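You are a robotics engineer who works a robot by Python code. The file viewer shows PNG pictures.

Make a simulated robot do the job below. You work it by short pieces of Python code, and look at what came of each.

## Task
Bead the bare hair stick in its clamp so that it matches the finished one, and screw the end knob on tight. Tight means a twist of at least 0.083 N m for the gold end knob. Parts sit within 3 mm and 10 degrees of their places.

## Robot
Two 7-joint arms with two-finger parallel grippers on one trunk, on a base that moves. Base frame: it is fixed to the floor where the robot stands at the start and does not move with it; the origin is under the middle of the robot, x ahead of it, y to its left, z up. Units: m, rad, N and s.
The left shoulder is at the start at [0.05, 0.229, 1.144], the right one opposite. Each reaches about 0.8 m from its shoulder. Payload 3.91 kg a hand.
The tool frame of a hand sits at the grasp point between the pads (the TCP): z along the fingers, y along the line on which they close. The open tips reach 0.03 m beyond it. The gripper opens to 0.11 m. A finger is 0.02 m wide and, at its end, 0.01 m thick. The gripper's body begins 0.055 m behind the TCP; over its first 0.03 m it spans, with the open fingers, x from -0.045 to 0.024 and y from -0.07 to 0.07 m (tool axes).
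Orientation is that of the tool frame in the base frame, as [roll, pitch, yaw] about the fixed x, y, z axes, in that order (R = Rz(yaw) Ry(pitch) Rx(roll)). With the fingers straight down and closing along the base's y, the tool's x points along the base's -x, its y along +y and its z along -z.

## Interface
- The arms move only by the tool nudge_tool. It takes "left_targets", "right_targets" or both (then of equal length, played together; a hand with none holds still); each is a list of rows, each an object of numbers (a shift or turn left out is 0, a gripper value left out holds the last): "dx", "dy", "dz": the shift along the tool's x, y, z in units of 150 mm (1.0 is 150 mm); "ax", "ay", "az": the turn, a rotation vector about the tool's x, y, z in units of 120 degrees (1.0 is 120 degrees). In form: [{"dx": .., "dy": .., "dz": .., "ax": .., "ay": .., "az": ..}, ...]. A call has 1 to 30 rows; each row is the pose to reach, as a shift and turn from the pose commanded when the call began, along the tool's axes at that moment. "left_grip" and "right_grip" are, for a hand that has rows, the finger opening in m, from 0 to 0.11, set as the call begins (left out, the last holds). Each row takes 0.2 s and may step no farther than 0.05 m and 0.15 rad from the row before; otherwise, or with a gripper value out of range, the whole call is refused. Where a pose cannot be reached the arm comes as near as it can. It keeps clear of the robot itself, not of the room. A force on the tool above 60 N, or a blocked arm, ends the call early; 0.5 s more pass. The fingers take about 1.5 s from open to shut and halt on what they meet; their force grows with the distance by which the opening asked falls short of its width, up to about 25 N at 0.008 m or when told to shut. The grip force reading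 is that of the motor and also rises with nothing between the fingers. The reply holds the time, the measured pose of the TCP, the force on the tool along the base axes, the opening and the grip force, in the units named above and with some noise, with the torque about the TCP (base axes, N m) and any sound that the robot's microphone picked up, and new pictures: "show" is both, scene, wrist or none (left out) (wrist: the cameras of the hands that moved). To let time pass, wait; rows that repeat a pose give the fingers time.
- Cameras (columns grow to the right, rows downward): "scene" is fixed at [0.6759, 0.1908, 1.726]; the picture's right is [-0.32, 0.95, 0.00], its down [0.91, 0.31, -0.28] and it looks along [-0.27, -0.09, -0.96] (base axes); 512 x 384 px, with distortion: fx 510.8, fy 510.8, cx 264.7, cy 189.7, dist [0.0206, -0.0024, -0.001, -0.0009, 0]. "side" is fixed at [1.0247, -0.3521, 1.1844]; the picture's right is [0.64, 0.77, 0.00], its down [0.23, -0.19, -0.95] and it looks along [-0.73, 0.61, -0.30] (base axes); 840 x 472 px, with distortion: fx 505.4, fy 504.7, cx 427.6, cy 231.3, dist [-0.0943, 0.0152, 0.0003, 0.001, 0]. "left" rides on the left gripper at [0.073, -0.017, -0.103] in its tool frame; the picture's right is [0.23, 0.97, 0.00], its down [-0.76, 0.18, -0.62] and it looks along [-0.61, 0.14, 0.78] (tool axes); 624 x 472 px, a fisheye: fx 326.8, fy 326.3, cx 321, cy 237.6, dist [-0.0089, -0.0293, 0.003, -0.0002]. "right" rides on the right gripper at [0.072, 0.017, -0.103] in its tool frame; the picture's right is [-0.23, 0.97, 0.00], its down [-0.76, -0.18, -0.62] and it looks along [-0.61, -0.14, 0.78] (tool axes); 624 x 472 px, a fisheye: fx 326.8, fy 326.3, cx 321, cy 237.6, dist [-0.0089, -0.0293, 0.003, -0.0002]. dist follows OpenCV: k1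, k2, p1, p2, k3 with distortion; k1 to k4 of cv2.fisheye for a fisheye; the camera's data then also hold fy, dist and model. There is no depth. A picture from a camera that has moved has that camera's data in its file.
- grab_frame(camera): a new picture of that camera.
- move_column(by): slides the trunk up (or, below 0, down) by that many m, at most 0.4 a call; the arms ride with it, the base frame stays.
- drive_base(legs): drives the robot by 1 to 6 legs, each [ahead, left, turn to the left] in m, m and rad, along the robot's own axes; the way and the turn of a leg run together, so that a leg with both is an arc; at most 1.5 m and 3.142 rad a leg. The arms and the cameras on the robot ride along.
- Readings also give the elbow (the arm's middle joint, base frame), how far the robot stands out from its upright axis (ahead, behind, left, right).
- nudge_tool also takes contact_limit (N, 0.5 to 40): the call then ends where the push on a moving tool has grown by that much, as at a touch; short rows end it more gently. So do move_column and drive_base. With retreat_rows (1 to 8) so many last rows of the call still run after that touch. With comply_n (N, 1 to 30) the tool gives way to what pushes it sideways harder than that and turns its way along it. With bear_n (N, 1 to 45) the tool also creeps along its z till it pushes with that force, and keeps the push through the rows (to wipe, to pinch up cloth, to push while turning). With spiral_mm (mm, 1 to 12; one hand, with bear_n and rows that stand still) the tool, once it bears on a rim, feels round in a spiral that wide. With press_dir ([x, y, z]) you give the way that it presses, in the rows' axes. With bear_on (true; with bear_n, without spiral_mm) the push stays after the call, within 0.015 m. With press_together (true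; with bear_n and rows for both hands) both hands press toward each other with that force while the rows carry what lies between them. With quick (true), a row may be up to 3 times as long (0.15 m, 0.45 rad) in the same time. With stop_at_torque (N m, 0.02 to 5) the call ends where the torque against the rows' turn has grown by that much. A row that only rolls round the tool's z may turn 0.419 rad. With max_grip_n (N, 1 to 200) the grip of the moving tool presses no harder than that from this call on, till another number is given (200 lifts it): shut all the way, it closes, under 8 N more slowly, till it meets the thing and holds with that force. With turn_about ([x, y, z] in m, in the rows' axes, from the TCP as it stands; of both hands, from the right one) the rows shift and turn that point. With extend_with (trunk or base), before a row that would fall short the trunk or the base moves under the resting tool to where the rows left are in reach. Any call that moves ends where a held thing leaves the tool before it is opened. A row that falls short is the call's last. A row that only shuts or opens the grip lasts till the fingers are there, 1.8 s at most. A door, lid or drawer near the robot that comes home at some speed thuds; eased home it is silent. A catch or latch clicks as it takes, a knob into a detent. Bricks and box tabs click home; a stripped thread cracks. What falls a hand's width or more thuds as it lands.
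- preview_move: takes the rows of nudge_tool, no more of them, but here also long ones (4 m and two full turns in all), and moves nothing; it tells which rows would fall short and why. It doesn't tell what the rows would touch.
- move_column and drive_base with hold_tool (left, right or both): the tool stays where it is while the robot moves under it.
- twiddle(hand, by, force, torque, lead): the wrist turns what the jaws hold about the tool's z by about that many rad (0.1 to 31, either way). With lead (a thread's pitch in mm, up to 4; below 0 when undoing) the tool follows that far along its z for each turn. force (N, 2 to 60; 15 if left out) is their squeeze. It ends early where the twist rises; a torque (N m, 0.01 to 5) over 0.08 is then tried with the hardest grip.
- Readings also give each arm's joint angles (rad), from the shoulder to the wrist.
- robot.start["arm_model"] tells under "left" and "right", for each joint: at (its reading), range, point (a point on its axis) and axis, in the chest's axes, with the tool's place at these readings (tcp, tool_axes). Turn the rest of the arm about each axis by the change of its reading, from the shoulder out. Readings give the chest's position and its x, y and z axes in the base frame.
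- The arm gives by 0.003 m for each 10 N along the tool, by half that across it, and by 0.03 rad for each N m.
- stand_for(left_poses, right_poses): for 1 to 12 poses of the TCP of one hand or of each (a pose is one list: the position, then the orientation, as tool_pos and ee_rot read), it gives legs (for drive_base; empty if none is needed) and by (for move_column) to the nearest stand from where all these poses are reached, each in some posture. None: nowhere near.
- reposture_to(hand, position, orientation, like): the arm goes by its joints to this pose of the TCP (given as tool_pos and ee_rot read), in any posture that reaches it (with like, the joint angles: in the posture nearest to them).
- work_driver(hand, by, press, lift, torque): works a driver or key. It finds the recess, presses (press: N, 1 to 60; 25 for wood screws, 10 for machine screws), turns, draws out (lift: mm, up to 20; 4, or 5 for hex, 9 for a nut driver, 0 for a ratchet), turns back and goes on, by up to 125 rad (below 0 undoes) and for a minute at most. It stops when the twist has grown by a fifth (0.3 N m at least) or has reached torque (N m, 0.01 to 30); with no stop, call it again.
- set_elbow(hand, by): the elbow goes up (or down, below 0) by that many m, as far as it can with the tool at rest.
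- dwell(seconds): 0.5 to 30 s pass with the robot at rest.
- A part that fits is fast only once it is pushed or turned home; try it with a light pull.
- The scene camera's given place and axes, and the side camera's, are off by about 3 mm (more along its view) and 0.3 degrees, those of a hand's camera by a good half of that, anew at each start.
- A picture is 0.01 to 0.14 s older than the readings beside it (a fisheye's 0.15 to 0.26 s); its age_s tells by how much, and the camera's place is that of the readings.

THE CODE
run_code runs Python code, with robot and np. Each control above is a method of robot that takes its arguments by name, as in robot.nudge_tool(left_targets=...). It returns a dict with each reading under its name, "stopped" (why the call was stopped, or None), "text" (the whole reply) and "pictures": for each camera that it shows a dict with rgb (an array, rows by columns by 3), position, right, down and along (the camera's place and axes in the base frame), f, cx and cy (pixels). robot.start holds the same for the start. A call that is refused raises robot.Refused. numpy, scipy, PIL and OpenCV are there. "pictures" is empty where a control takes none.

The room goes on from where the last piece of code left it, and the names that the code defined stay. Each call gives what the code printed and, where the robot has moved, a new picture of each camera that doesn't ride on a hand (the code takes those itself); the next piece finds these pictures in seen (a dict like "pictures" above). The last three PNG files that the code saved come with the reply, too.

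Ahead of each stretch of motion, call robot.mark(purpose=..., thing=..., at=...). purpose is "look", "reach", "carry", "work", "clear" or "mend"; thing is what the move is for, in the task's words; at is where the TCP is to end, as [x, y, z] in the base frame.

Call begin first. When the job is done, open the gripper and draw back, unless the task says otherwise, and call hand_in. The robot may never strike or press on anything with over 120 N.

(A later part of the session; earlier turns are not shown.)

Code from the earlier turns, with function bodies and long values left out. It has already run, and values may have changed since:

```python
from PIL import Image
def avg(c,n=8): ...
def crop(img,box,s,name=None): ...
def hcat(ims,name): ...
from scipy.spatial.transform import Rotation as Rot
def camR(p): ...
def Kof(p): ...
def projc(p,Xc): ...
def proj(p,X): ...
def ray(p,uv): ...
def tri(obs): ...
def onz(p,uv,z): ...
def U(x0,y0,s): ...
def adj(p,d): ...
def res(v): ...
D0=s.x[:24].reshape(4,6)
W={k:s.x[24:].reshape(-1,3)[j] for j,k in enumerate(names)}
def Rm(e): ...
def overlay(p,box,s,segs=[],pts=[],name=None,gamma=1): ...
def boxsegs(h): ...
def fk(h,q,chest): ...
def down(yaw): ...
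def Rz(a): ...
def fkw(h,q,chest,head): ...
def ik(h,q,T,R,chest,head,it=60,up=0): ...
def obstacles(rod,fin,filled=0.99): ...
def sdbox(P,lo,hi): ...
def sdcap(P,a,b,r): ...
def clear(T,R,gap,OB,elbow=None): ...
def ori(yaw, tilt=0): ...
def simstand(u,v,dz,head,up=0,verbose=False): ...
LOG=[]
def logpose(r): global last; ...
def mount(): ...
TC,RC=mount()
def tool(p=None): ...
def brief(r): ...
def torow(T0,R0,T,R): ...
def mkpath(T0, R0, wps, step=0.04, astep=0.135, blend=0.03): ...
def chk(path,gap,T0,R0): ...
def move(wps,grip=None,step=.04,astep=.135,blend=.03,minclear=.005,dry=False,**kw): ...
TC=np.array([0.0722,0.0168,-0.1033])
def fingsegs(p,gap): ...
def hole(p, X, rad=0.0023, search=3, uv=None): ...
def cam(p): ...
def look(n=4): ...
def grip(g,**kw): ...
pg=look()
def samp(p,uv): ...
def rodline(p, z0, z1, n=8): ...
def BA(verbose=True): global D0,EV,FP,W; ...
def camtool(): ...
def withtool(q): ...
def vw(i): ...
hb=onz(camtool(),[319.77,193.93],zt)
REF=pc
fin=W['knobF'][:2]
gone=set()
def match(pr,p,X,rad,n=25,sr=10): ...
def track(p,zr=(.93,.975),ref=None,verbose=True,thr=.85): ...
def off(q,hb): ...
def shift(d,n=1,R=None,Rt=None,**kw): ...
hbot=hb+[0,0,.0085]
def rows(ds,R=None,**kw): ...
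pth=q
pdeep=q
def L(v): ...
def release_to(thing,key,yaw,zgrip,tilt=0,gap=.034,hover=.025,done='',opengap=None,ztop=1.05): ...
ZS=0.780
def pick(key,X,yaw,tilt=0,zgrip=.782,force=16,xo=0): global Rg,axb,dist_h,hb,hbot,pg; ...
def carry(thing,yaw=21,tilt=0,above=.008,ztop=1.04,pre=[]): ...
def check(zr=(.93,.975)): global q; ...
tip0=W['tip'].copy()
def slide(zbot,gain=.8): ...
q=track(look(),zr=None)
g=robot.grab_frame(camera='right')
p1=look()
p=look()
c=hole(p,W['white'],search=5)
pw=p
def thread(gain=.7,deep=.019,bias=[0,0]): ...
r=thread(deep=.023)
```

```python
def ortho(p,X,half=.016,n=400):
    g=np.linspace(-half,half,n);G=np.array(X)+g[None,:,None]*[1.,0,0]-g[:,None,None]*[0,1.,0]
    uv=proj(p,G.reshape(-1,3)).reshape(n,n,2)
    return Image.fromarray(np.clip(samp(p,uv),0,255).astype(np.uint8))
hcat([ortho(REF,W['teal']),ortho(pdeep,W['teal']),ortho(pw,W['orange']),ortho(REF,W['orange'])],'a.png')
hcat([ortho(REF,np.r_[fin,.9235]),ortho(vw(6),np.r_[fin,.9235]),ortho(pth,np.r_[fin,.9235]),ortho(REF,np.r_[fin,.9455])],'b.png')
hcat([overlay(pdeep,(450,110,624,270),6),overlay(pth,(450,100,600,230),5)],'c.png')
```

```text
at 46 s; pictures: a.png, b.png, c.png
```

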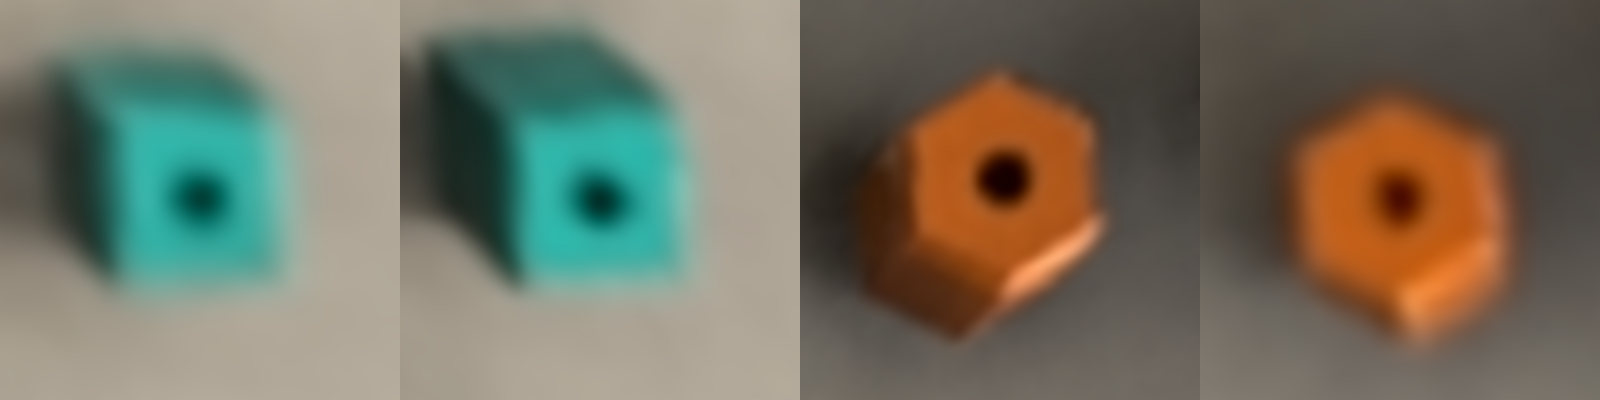

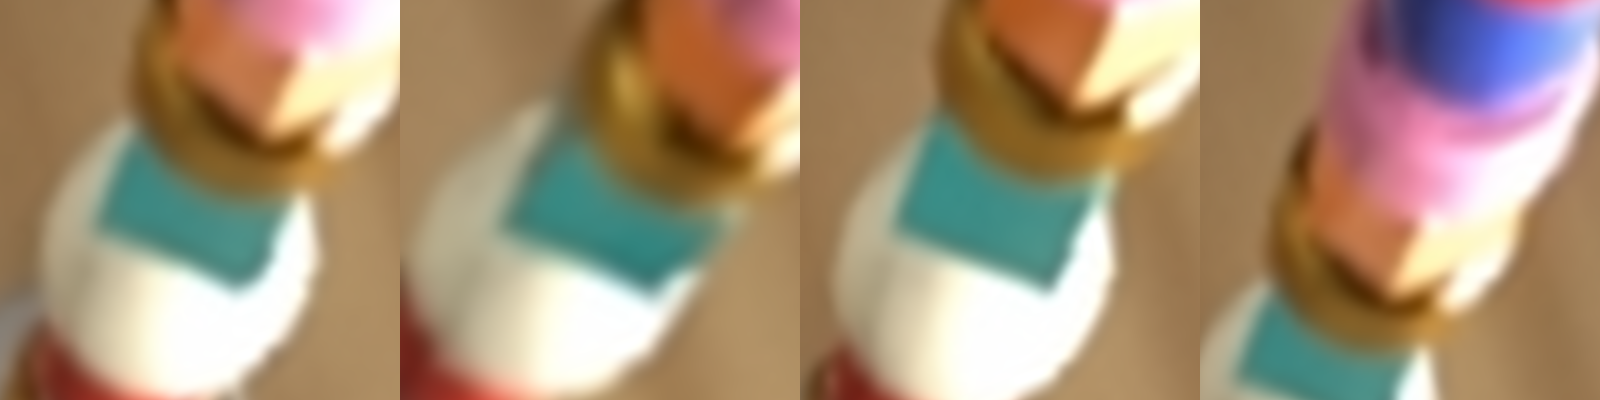

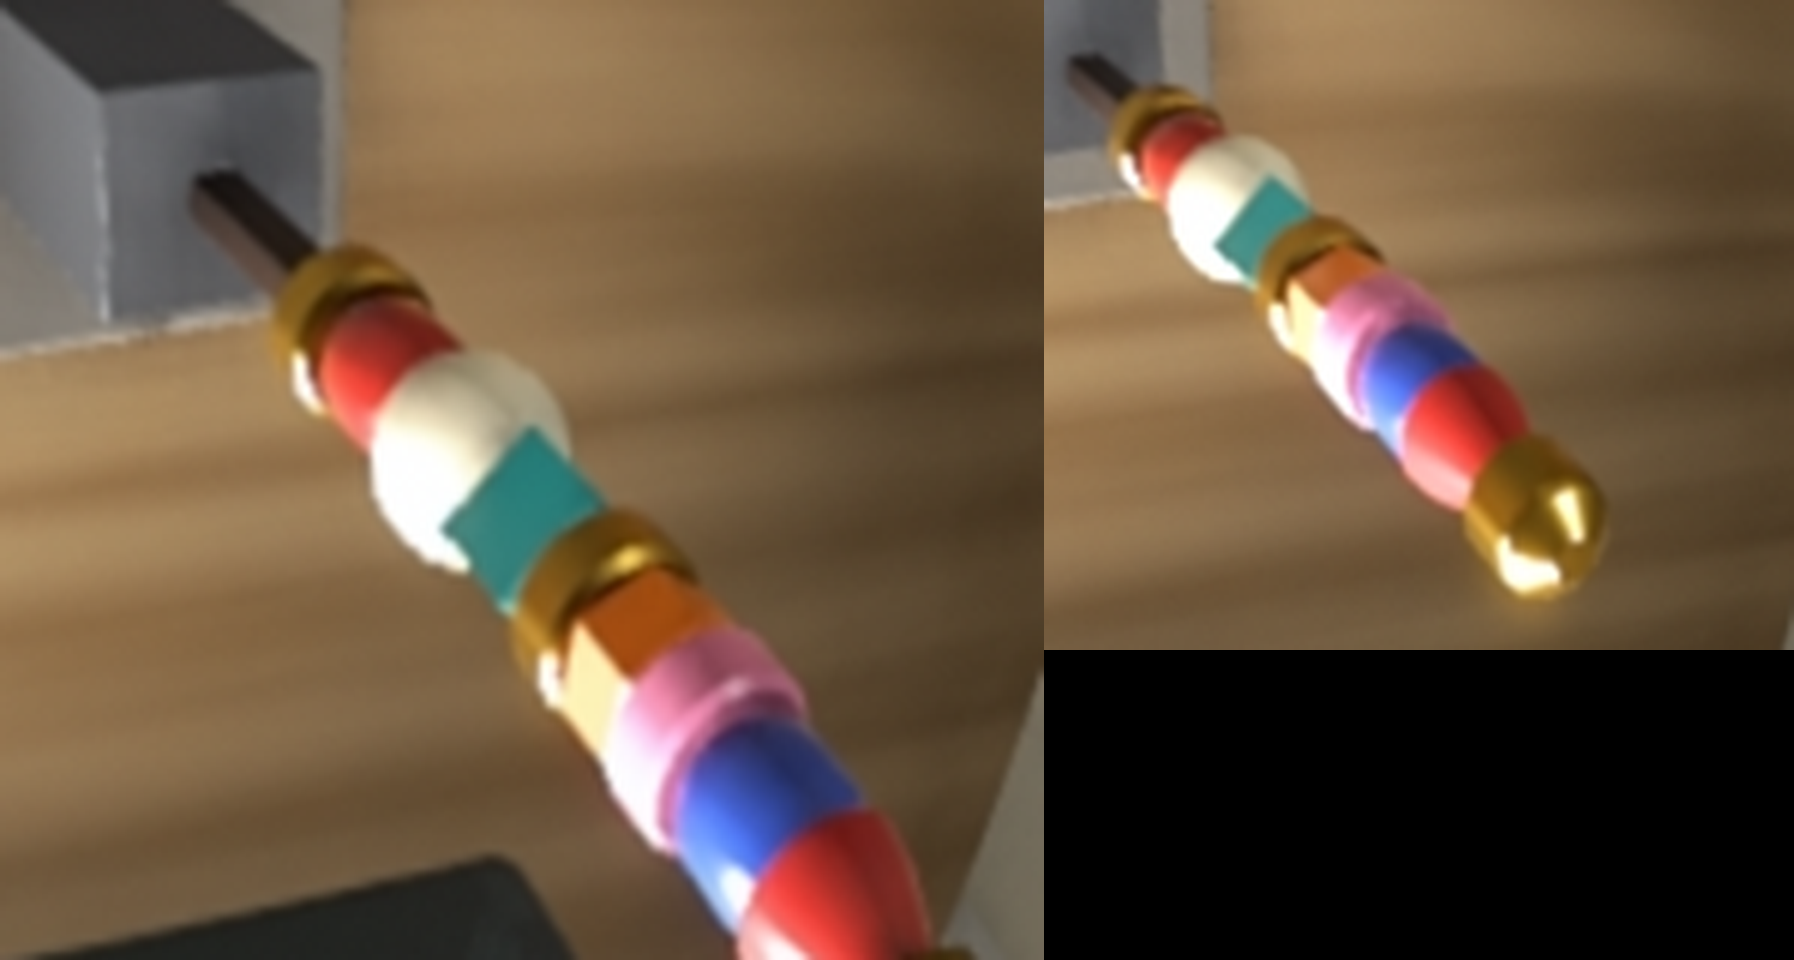

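```python
u=U(450,110,6)
for a,b,z in [((532,426),(440,528),.9235),((657,570),(577,617),.9455)]:
    d=onz(pdeep,u(*b),z)-onz(pdeep,u(*a),z);print(np.linalg.norm(d),np.degrees(np.arctan2(d[1],d[0])))
r=slide(.910,gain=.6)
assert not r['stopped']
OB=obstacles(W['tip'],W['knobF'],filled=.924)
r=release_to('teal cube bead','teal',2,.783,done='white round bead',gap=.034)
def hoverlook(key):
    global p,c,X
    p=look();ps=adj(avg('side',4),D0[1])
    c=hole(p,W[key],search=6);X=onz(p,c,W[key][2]);print(c,X)
    hcat([overlay(p,(200,80,460,300),3,pts=[(W[k],'lime') for k in W]+[(X,'white')]),ortho(p,X),overlay(ps,(505,180,590,310),6,pts=[(W['tip'],'lime')])],'a.png')
hoverlook('teal')
```

```text
0.01389603154243734 -23.603866635511498
0.009368795335839905 -47.61967243114785
t 48.2 stop None T [0.5831 0.1964 0.9579] z [ 0.0014 -0.0003 -1.    ] yaw 21.0 F [-1.3, 3.2, 2.0] gap 0.0199 gf 14.9 
  q [1.463, 0.71, -1.772, 1.855, -1.73, 1.332, -1.974] el [0.5547, -0.0954, 1.2201] ch [0.1285, 0.1909, 1.2521]
  >> right joints allow a turn about the tool's z of: [5.061, -1.047]
t 49.0 stop None T [0.5846 0.1946 0.9582] z [ 0.0016 -0.0008 -1.    ] yaw 21.1 F [-0.4, -0.6, -0.2] gap 0.0341 gf 0.0 
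  q [1.463, 0.712, -1.773, 1.852, -1.73, 1.333, -1.979] el [0.5505, -0.0947, 1.225] ch [0.1286, 0.1907, 1.252]
  >> right_mean force: [-0.49, 0.91, 0.64]
  >> right joints allow a turn about the tool's z of: [5.061, -1.047]
rows 13 clear ((0.0118, 'tip'), 0, np.float64(9.202690191230244e-06), array([ 1.252 ,  0.9534, -1.8525,  1.5449, -1.7682,  1.0308, -2.1424]))
t 52.1 stop None T [0.6587 0.043  0.8381] z [-0.0021 -0.0029 -1.    ] yaw 2.1 F [0.1, -0.4, 0.0] gap 0.0341 gf 0.1 
  q [1.25, 0.949, -1.855, 1.545, -1.77, 1.03, -2.138] el [0.5124, -0.1666, 1.185] ch [0.128, 0.1906, 1.2551]
  >> right joints allow a turn about the tool's z of: [5.236, -0.873]
[319.7031 178.8187] [0.6616 0.0421 0.7945]
at 52 s; pictures: scene, side, a.png
```

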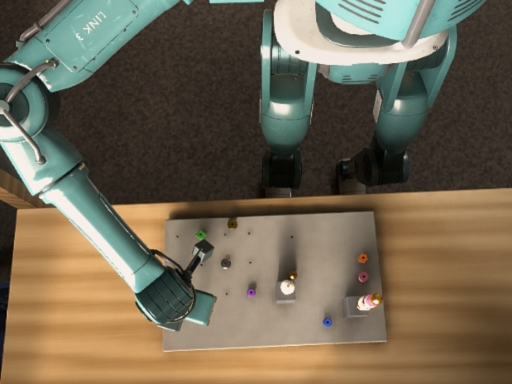

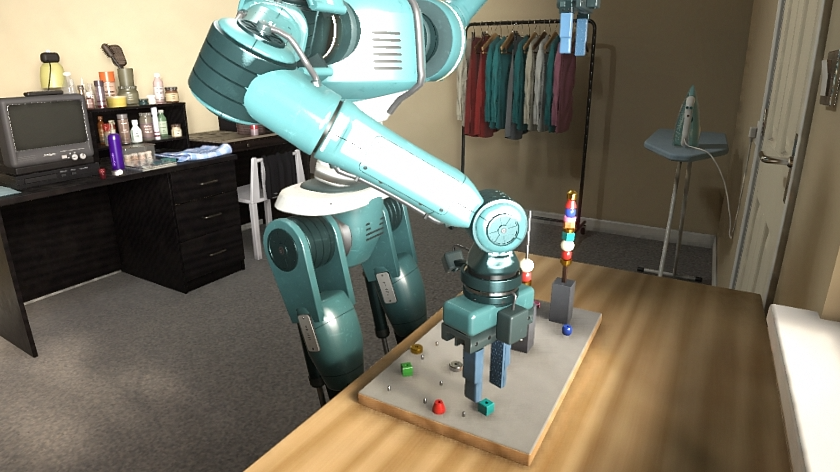

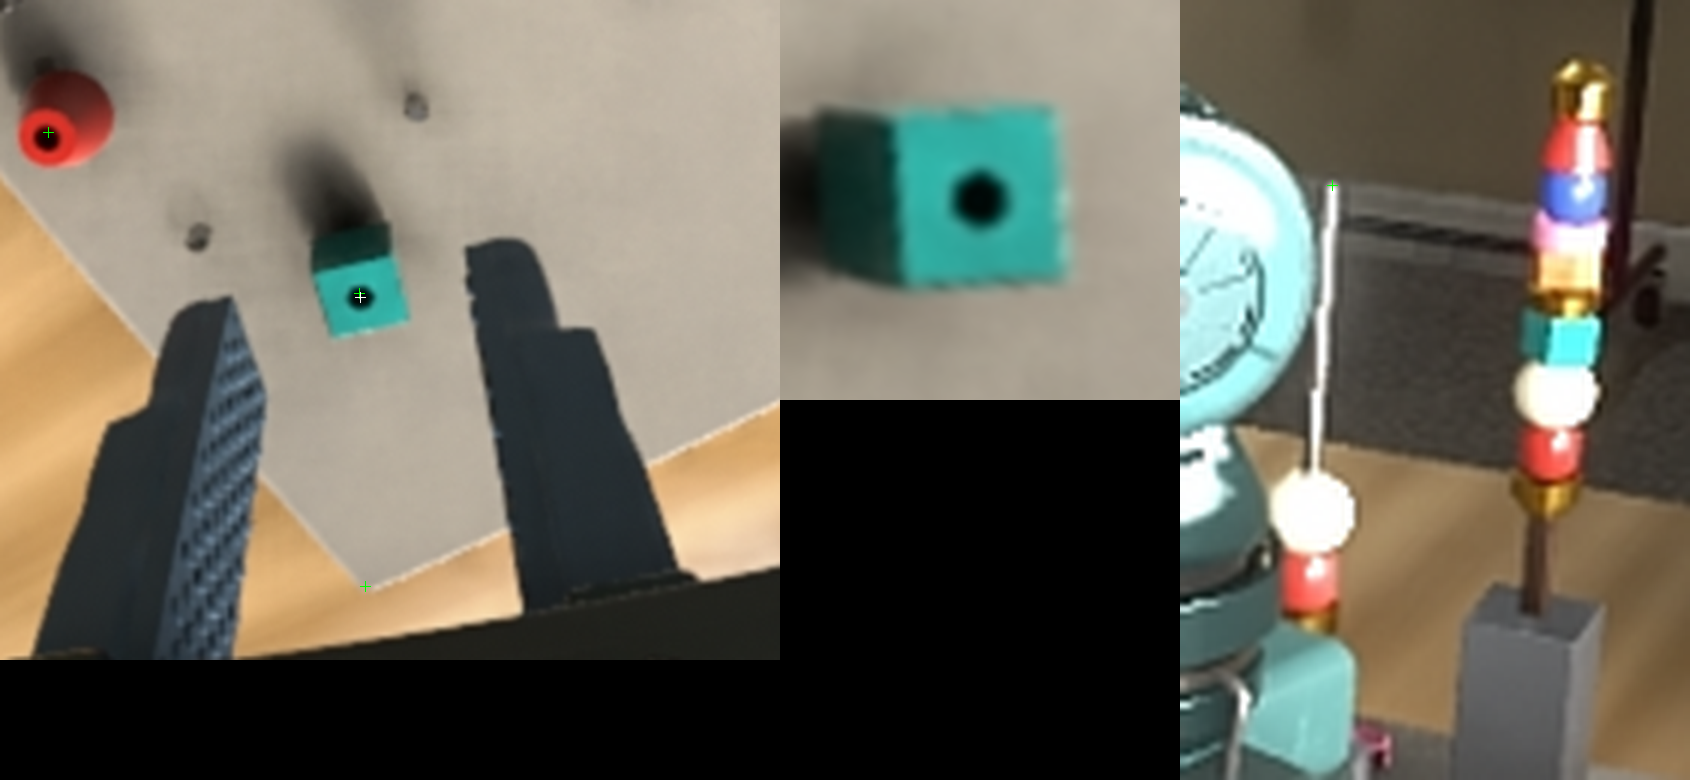

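```python
def pick(key,X,yaw,tilt=0,zgrip=.782,force=16,xo=0,gap=None):
    global pg,Rg,hb,hbot,axb
    R=ori(yaw,tilt);G=np.r_[X[:2],zgrip]-R@[xo,0,.03]
    r=move([(G,R)],contact_limit=5,minclear=.002,grip=gap)
    assert not r['stopped']
    r=grip(0.0,max_grip_n=force)
    pg=look();Rg=pg['R'];axb=Rg.T@[0,0,-1.]
    dz=np.mean([G[2],pg['T'][2],r['right_tool_pos'][2]-.0005])-pg['T'][2]
    X0=Rg.T@(np.r_[X[:2],W[key][2]]-pg['T']);X0[1]=0
    c=hole(pg,pg['T']+Rg@X0,search=6)
    hb=Rg.T@(onz(pg,c,W[key][2]-dz)-pg['T']);hbot=hb+axb*(W[key][2]-ZS)
    print('hole px',c,'hb',hb,'hbot',hbot);gone.add(key);return r
r=pick('teal',X,2.5,zgrip=.783,gap=.024)
assert .011<r['right_finger_gap']<.017
depth=.068
r=carry('teal cube bead',yaw=-23.5,above=.009);check((.94,.975))
```

```text
rows 2 clear ((0.0996, 'body'), 1, np.float64(1.0963312104166463e-06), array([ 1.2002,  0.9072, -1.8635,  1.465 , -1.7713,  0.973 , -2.1697]))
t 53.6 stop None T [0.6604 0.0432 0.8143] z [ 0.0032  0.0003 -1.    ] yaw 2.4 F [0.0, -0.7, 0.3] gap 0.0239 gf 0.0 
  q [1.201, 0.911, -1.859, 1.477, -1.78, 0.979, -2.157] el [0.5174, -0.1578, 1.1762] ch [0.1279, 0.1906, 1.2551]
  >> right joints allow a turn about the tool's z of: [5.236, -0.873]
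t 54.5 stop None T [0.6606 0.0434 0.8143] z [ 0.0027  0.0002 -1.    ] yaw 2.3 F [0.6, -0.3, 0.6] gap 0.0136 gf 14.3 
  q [1.201, 0.909, -1.859, 1.475, -1.778, 0.979, -2.157] el [0.5174, -0.1578, 1.1762] ch [0.128, 0.1906, 1.2551]
  >> right_mean force: [0.24, -0.02, 0.28]
  >> right joints allow a turn about the tool's z of: [5.236, -0.873]
hole px [319.8805 198.3528] hb [0.0002 0.0002 0.0192] hbot [0.0003 0.0002 0.0337]
rows 12 clear ((0.0115, 'tip'), 11, np.float64(7.851114103871913e-06), array([ 1.6035,  0.7296, -1.6921,  1.8962, -1.5795,  1.4685, -1.2048]))
t 57.4 stop None T [0.5901 0.1994 1.0386] z [ 0.0015  0.0047 -1.    ] yaw -23.4 F [0.2, 0.5, -0.7] gap 0.0135 gf 15.0 
  q [1.609, 0.726, -1.695, 1.883, -1.576, 1.464, -1.216] el [0.5532, -0.1001, 1.2595] ch [0.128, 0.1919, 1.2531]
  >> right joints allow a turn about the tool's z of: [4.189, -1.745]
track n 16 8 rms 1.64 dT [-0.62 -2.27 -1.68] T [0.5895 0.1972 1.0369] z [-0.0016  0.0047 -1.    ]
hole px [320.0227 198.3337] offset mm [-5.5064  0.7085 -6.011 ] rod lateral [ 0.01 -0.03 -0.05  0.04  0.1   0.05 -0.   -0.08]
at 57 s; pictures: scene, side, a.png
```

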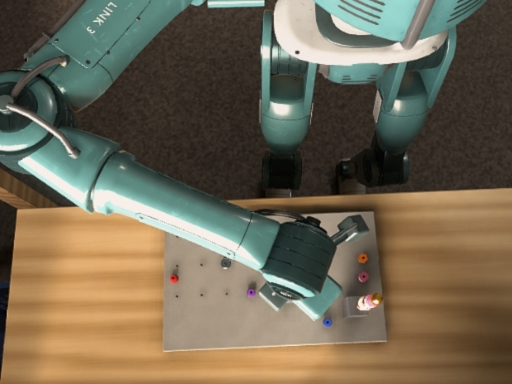

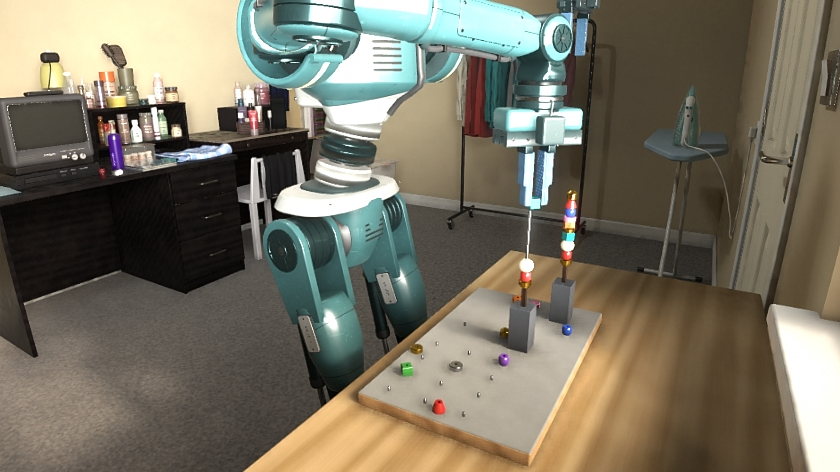

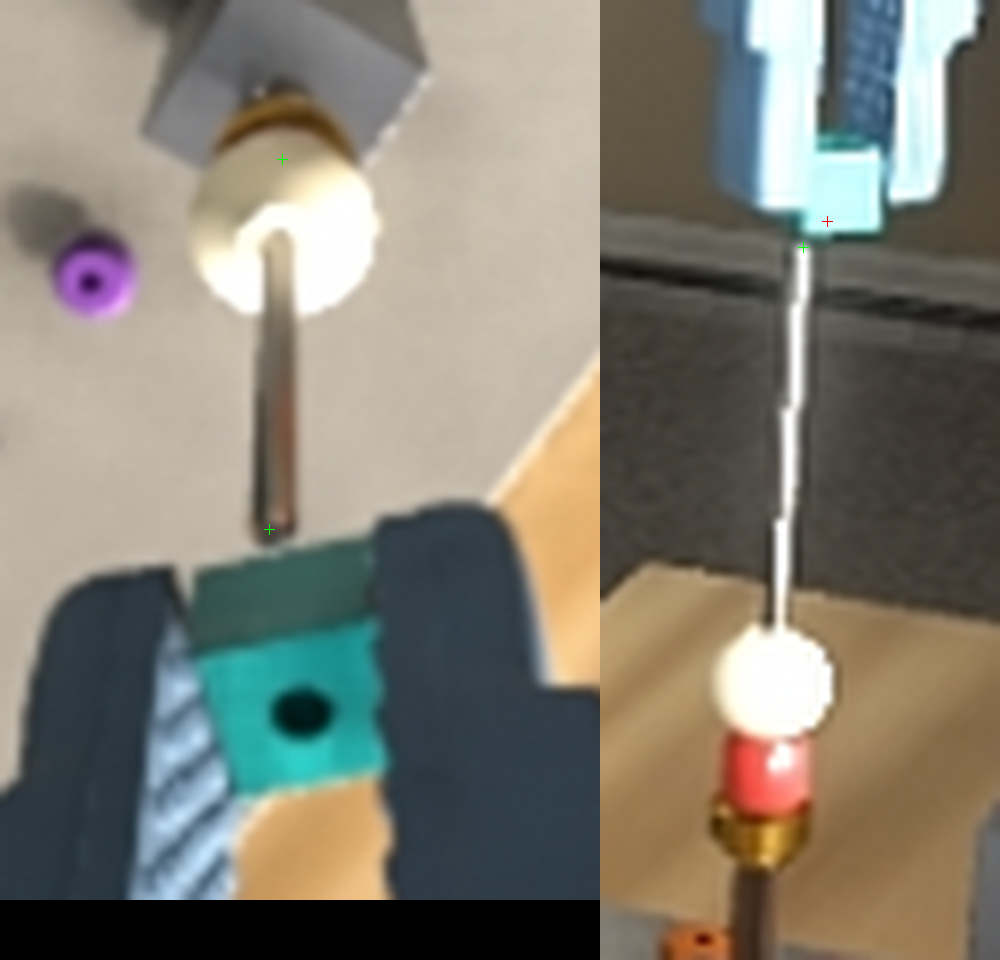

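```python
def carry(thing,yaw=21,tilt=0,above=.009,ztop=1.04,pre=[]):
    T0,R0=tool();R=ori(yaw,tilt);G=W['tip']+[0,0,above]-R@hbot
    robot.mark(purpose='carry',thing=thing,at=L(G-[0,0,above+depth]))
    T1=pre[-1][0] if pre else T0
    dv=np.r_[(G-T1)[:2],0];dv/=np.linalg.norm(dv)
    return move(pre+[([T1[0],T1[1],ztop],pre[-1][1] if pre else R0),(G+[0,0,.018]-dv*.005,R),(G,R)],blend=.015,minclear=.003)
r=thread(gain=.83,deep=.020);check((.94,.96))
```

```text
corr [-4.5703  0.5881 -6.011 ]
t 59.5 stop None T [0.5817 0.1989 1.0129] z [ 0.0028  0.003  -1.    ] yaw -23.3 F [2.0, 0.3, 1.2] gap 0.0135 gf 14.3 
  q [1.562, 0.726, -1.719, 1.906, -1.632, 1.422, -1.187] el [0.5547, -0.0988, 1.2481] ch [0.1281, 0.192, 1.2531]
  >> right joints allow a turn about the tool's z of: [4.189, -1.745]
track n 19 7 rms 2.15 dT [-0.31  0.61 -1.61] T [0.5814 0.1995 1.0113] z [ 0.0016 -0.0038 -1.    ]
hole px [317.4259 197.761 ] offset mm [ 2.4764 -1.2967 19.5712] rod lateral [0.07 0.06 0.05 0.03 0.01 0.   0.02 0.07]
at 59 s; pictures: scene, side, a.png
```

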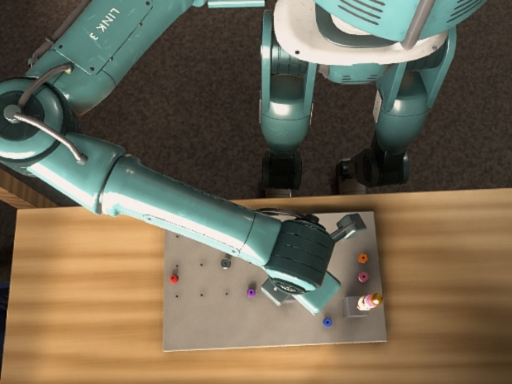

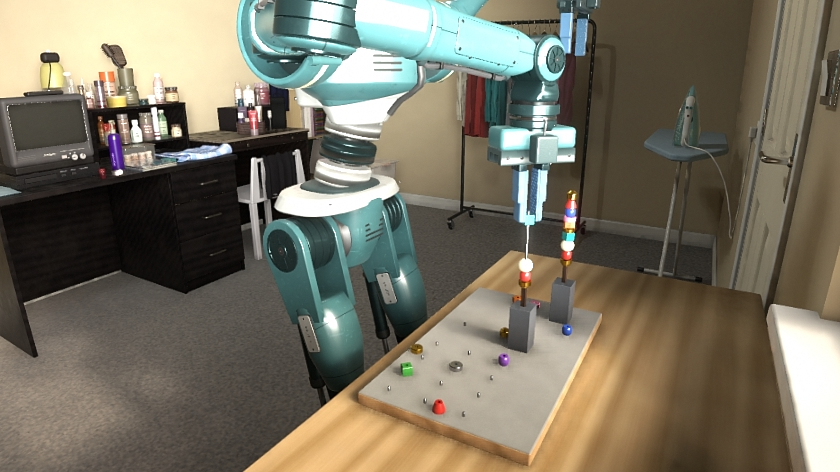

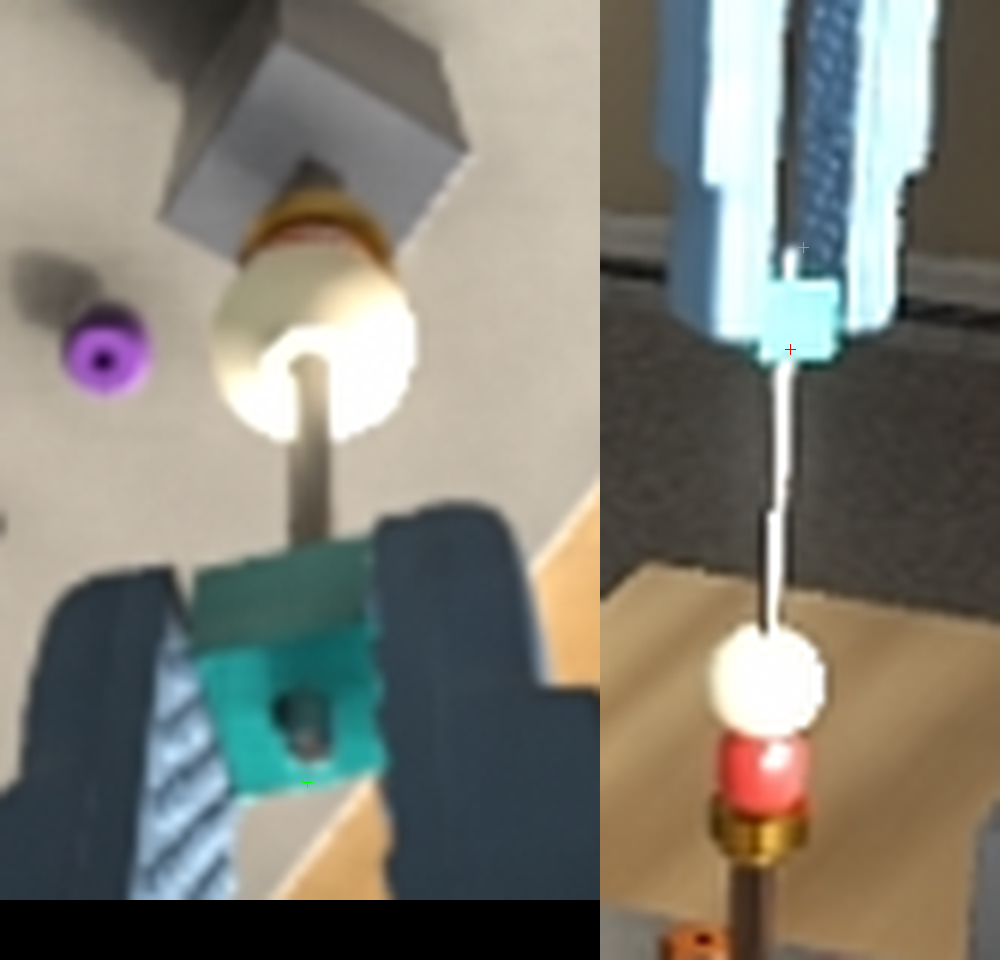

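```python
r=slide(.9275,gain=.55)
assert not r['stopped']
OB=obstacles(W['tip'],W['knobF'],filled=.92)
r=release_to('second gold spacer bead','goldA',21,.782,done='teal cube bead',gap=.034)
hoverlook('goldA')
```

```text
t 61.9 stop None T [0.5825 0.1981 0.9639] z [ 0.0009  0.0033 -1.    ] yaw -23.3 F [1.3, 0.7, 1.3] gap 0.0135 gf 15.1 
  q [1.471, 0.709, -1.765, 1.862, -1.723, 1.342, -1.194] el [0.5526, -0.0951, 1.2242] ch [0.1281, 0.192, 1.2531]
  >> right joints allow a turn about the tool's z of: [4.189, -1.745]
t 62.6 stop None T [0.5823 0.198  0.9638] z [ 0.001   0.0034 -1.    ] yaw -23.3 F [-0.6, 1.3, 1.0] gap 0.0338 gf 0.1 
  q [1.471, 0.709, -1.765, 1.862, -1.724, 1.342, -1.194] el [0.5526, -0.0951, 1.2242] ch [0.128, 0.192, 1.2531]
  >> right_mean force: [0.24, 0.23, -0.19]
  >> right joints allow a turn about the tool's z of: [4.189, -1.745]
rows 15 clear ((0.0142, 'fing'), 0, np.float64(8.06317887375545e-06), array([ 1.1856,  1.0483, -1.9903,  2.1139, -2.1906,  1.0691, -1.8749]))
t 66.1 stop None T [0.4916 0.069  0.8393] z [-0.001  -0.0009 -1.    ] yaw 20.8 F [-0.7, -0.7, 0.9] gap 0.0338 gf 0.1 
  q [1.182, 1.037, -1.977, 2.115, -2.185, 1.082, -1.864] el [0.4934, -0.1902, 1.1787] ch [0.1277, 0.1907, 1.2531]
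  >> right joints allow a turn about the tool's z of: [5.061, -1.396]
[314.4861 168.1029] [0.4926 0.0662 0.7884]
at 66 s; pictures: scene, side, a.png
```

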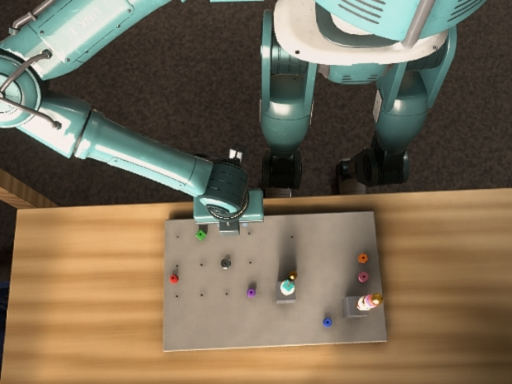

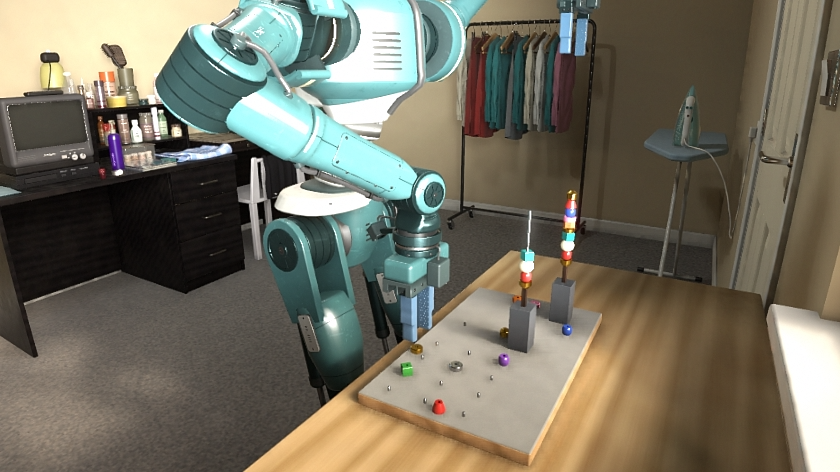

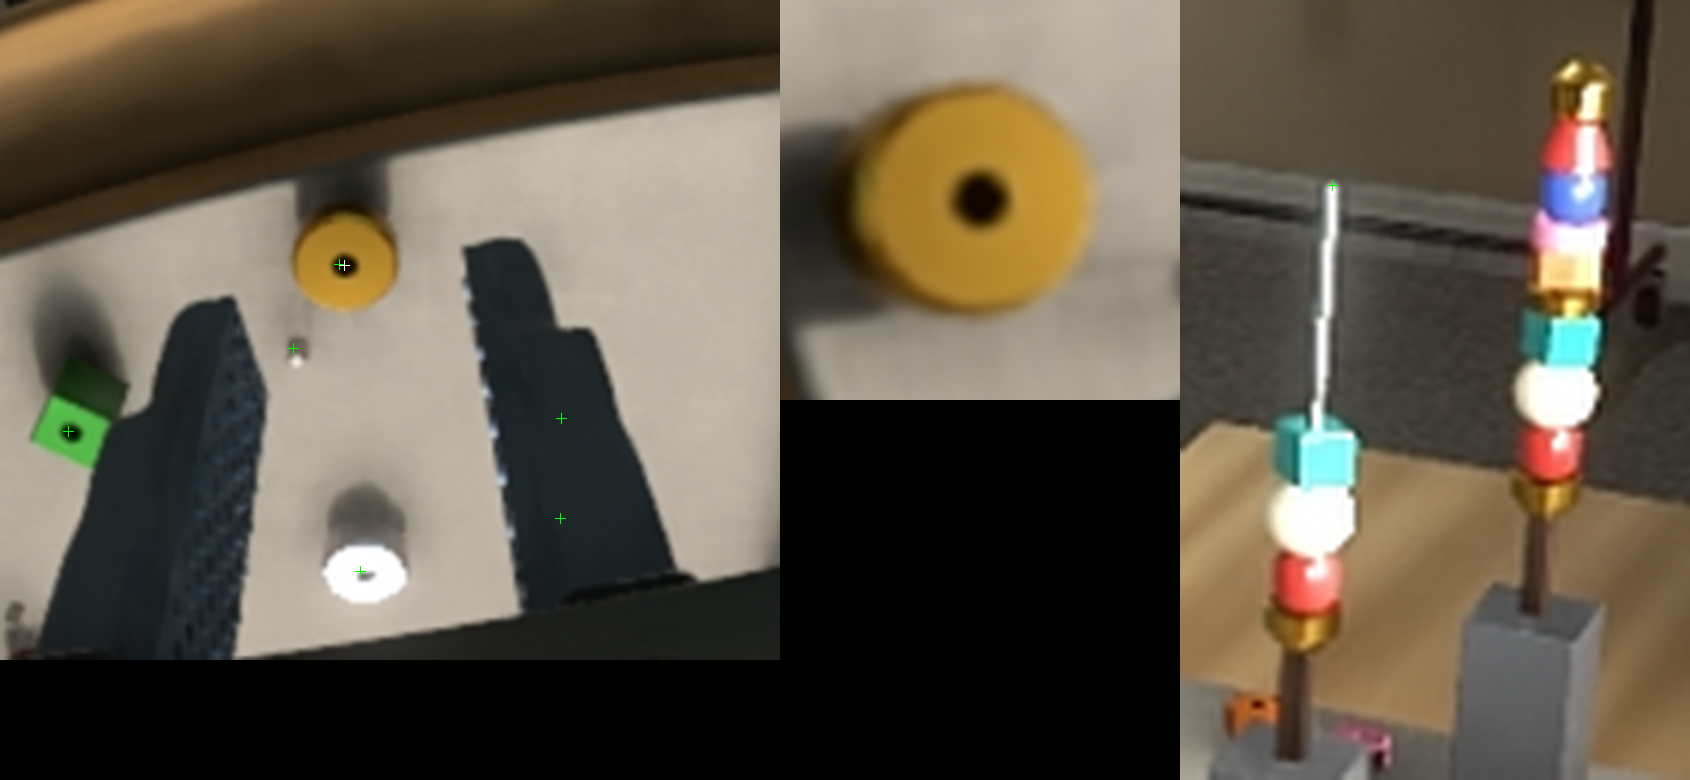

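```python
r=pick('goldA',X,21,zgrip=.7818,force=14)
assert .015<r['right_finger_gap']<.02
depth=.056
r=carry('second gold spacer bead');check((.955,.978))
```

```text
rows 2 clear ((0.0946, 'box'), 1, np.float64(6.808326038637609e-07), array([ 1.131 ,  1.003 , -1.9951,  2.0418, -2.2274,  1.0244, -1.864 ]))
t 67.6 stop None T [0.4937 0.0653 0.8089] z [-0.003   0.0001 -1.    ] yaw 20.9 F [0.3, 0.9, 0.2] gap 0.0338 gf 0.0 
  q [1.122, 1.005, -1.991, 2.035, -2.227, 1.019, -1.869] el [0.4948, -0.1845, 1.1672] ch [0.1278, 0.1907, 1.2531]
  >> right joints allow a turn about the tool's z of: [5.76, -1.396]
t 68.8 stop None T [0.4949 0.0646 0.8103] z [-0.0018 -0.0018 -1.    ] yaw 21.1 F [-0.1, -0.3, 0.1] gap 0.0179 gf 12.0 
  q [1.124, 1.002, -1.99, 2.032, -2.225, 1.021, -1.873] el [0.4948, -0.1845, 1.1672] ch [0.1278, 0.1907, 1.2531]
  >> right_mean force: [0.06, -0.51, 0.06]
  >> right joints allow a turn about the tool's z of: [5.76, -1.396]
hole px [318.9972 193.2842] hb [ 0.0011 -0.0001  0.0223] hbot [ 0.0011 -0.0001  0.0307]
rows 11 clear ((0.0105, 'tip'), 10, np.float64(7.317121249322822e-06), array([ 1.5979,  0.728 , -1.6886,  1.8955, -1.5835,  1.4696, -1.9801]))
t 71.4 stop None T [0.5841 0.1961 1.0377] z [-0.003  -0.0012 -1.    ] yaw 21.1 F [-0.3, -0.5, -0.8] gap 0.0178 gf 14.3 
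  q [1.593, 0.731, -1.686, 1.899, -1.585, 1.471, -1.979] el [0.5529, -0.0987, 1.2575] ch [0.1282, 0.1906, 1.2548]
  >> right joints allow a turn about the tool's z of: [4.887, -0.873]
track n 26 6 rms 1.42 dT [-1.01 -0.38  1.29] T [0.5831 0.1957 1.039 ] z [-0.0056 -0.0026 -1.    ]
hole px [318.8245 193.3249] offset mm [  1.766    3.0771 -11.1147] rod lateral [-2.29 -0.18 -0.06 -0.01  0.03  0.02 -0.01 -0.03]
at 71 s; pictures: scene, side, a.png
```

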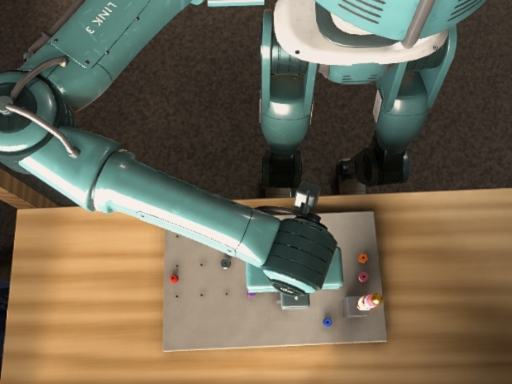

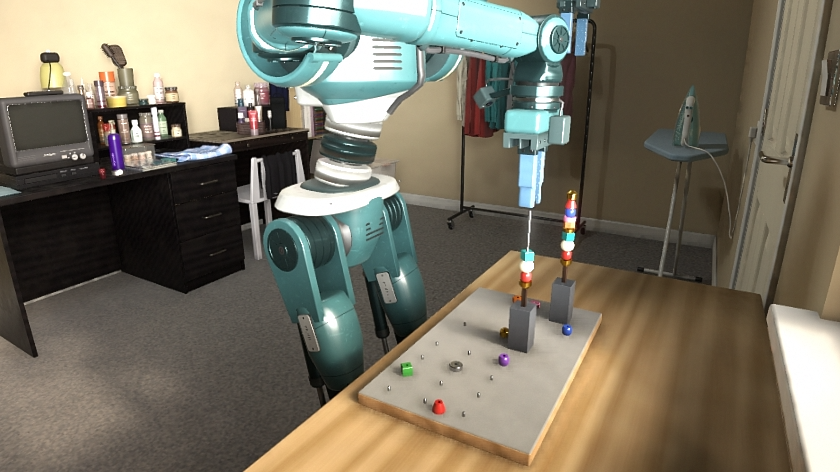

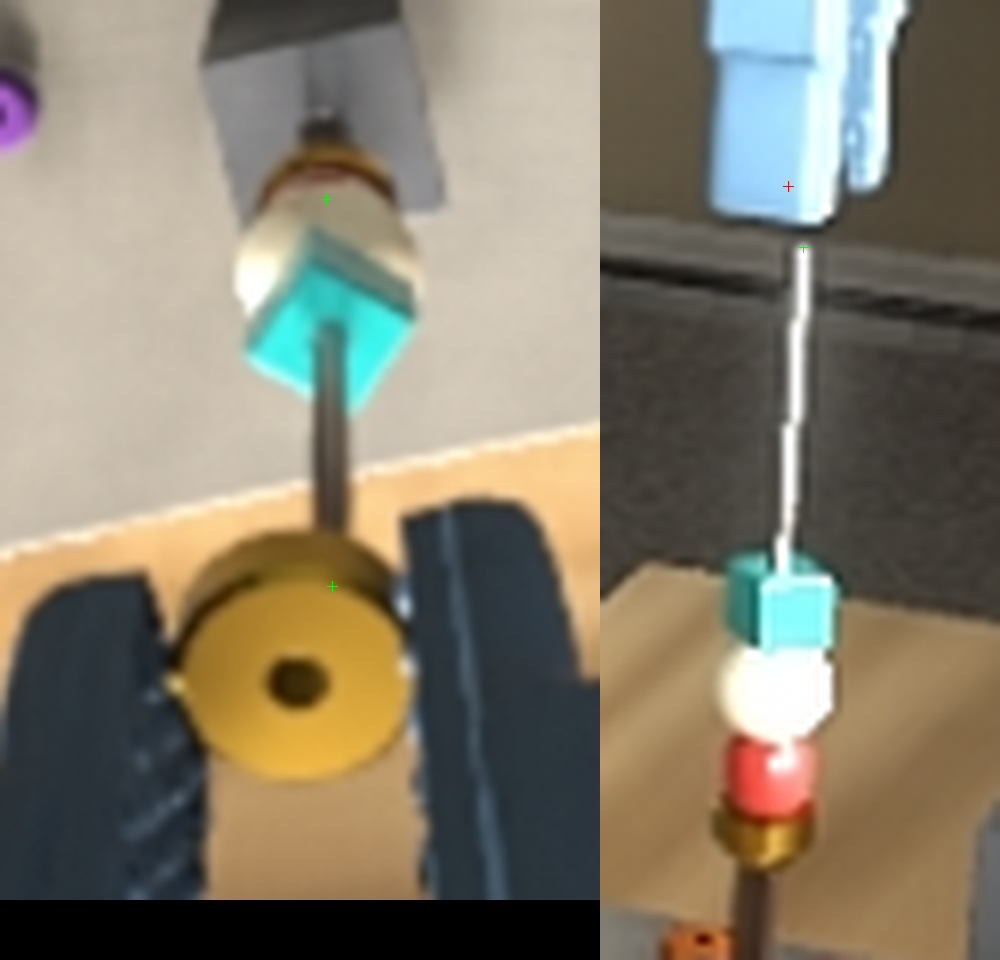

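```python
r=robot.dwell(seconds=.5);check((.962,.98))
```

```text
track n 27 8 rms 1.43 dT [-0.27  1.02 -2.19] T [0.5835 0.1969 1.0357] z [-0.002   0.0004 -1.    ]
hole px [318.8153 193.3143] offset mm [ 1.2009  1.8428 -7.8151] rod lateral [-0.01  0.01  0.01  0.02  0.02  0.02  0.03  0.02]
at 72 s; pictures: scene, side, a.png
```

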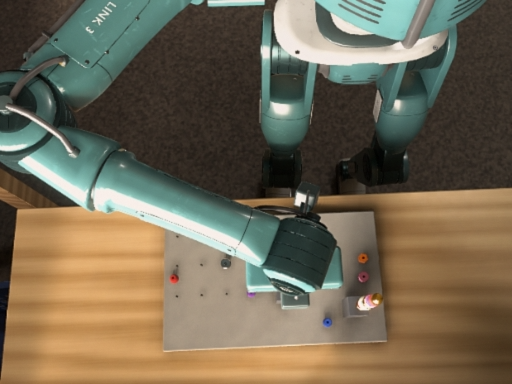

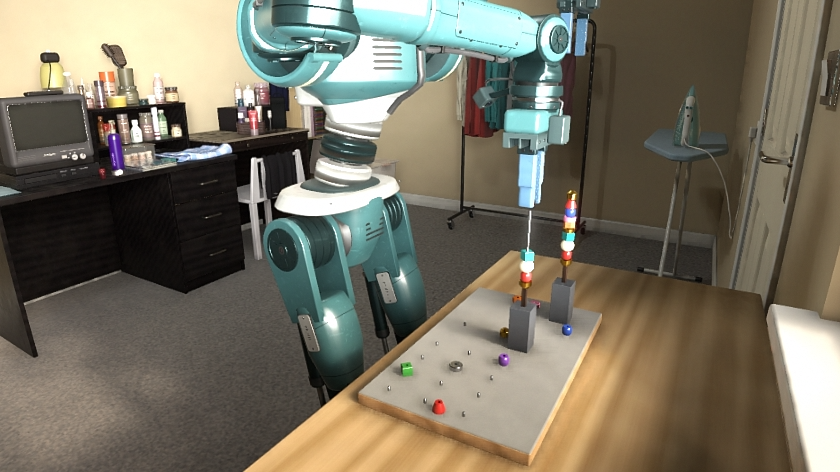

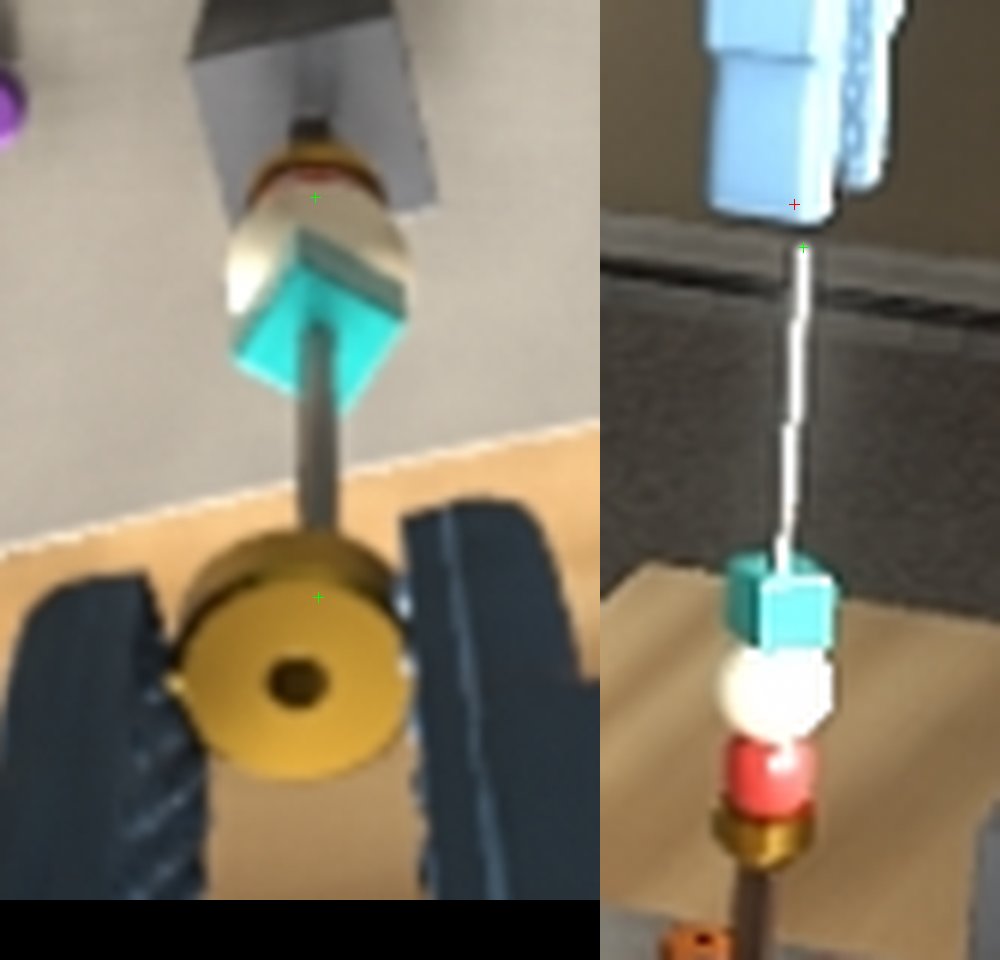

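```python
r=thread(gain=.7,deep=.015);check(None)
```

```text
corr [ 0.8406  1.2899 -7.8151]
t 73.8 stop None T [0.5841 0.1965 1.0122] z [ 0.0017 -0.0004 -1.    ] yaw 21.1 F [0.4, 1.2, -0.1] gap 0.0178 gf 14.5 
  q [1.548, 0.728, -1.71, 1.894, -1.639, 1.429, -1.974] el [0.5521, -0.0985, 1.2421] ch [0.1281, 0.1909, 1.2548]
  >> right joints allow a turn about the tool's z of: [4.887, -1.047]
track n 28 0 rms 2.31 dT [-0.68  0.27 -1.07] T [0.5834 0.1967 1.0112] z [-0.0002  0.0009 -1.    ]
hole px [318.6093 193.9525] offset mm [ 1.2847  1.9577 16.7018] rod lateral
at 74 s; pictures: scene, side, a.png
```

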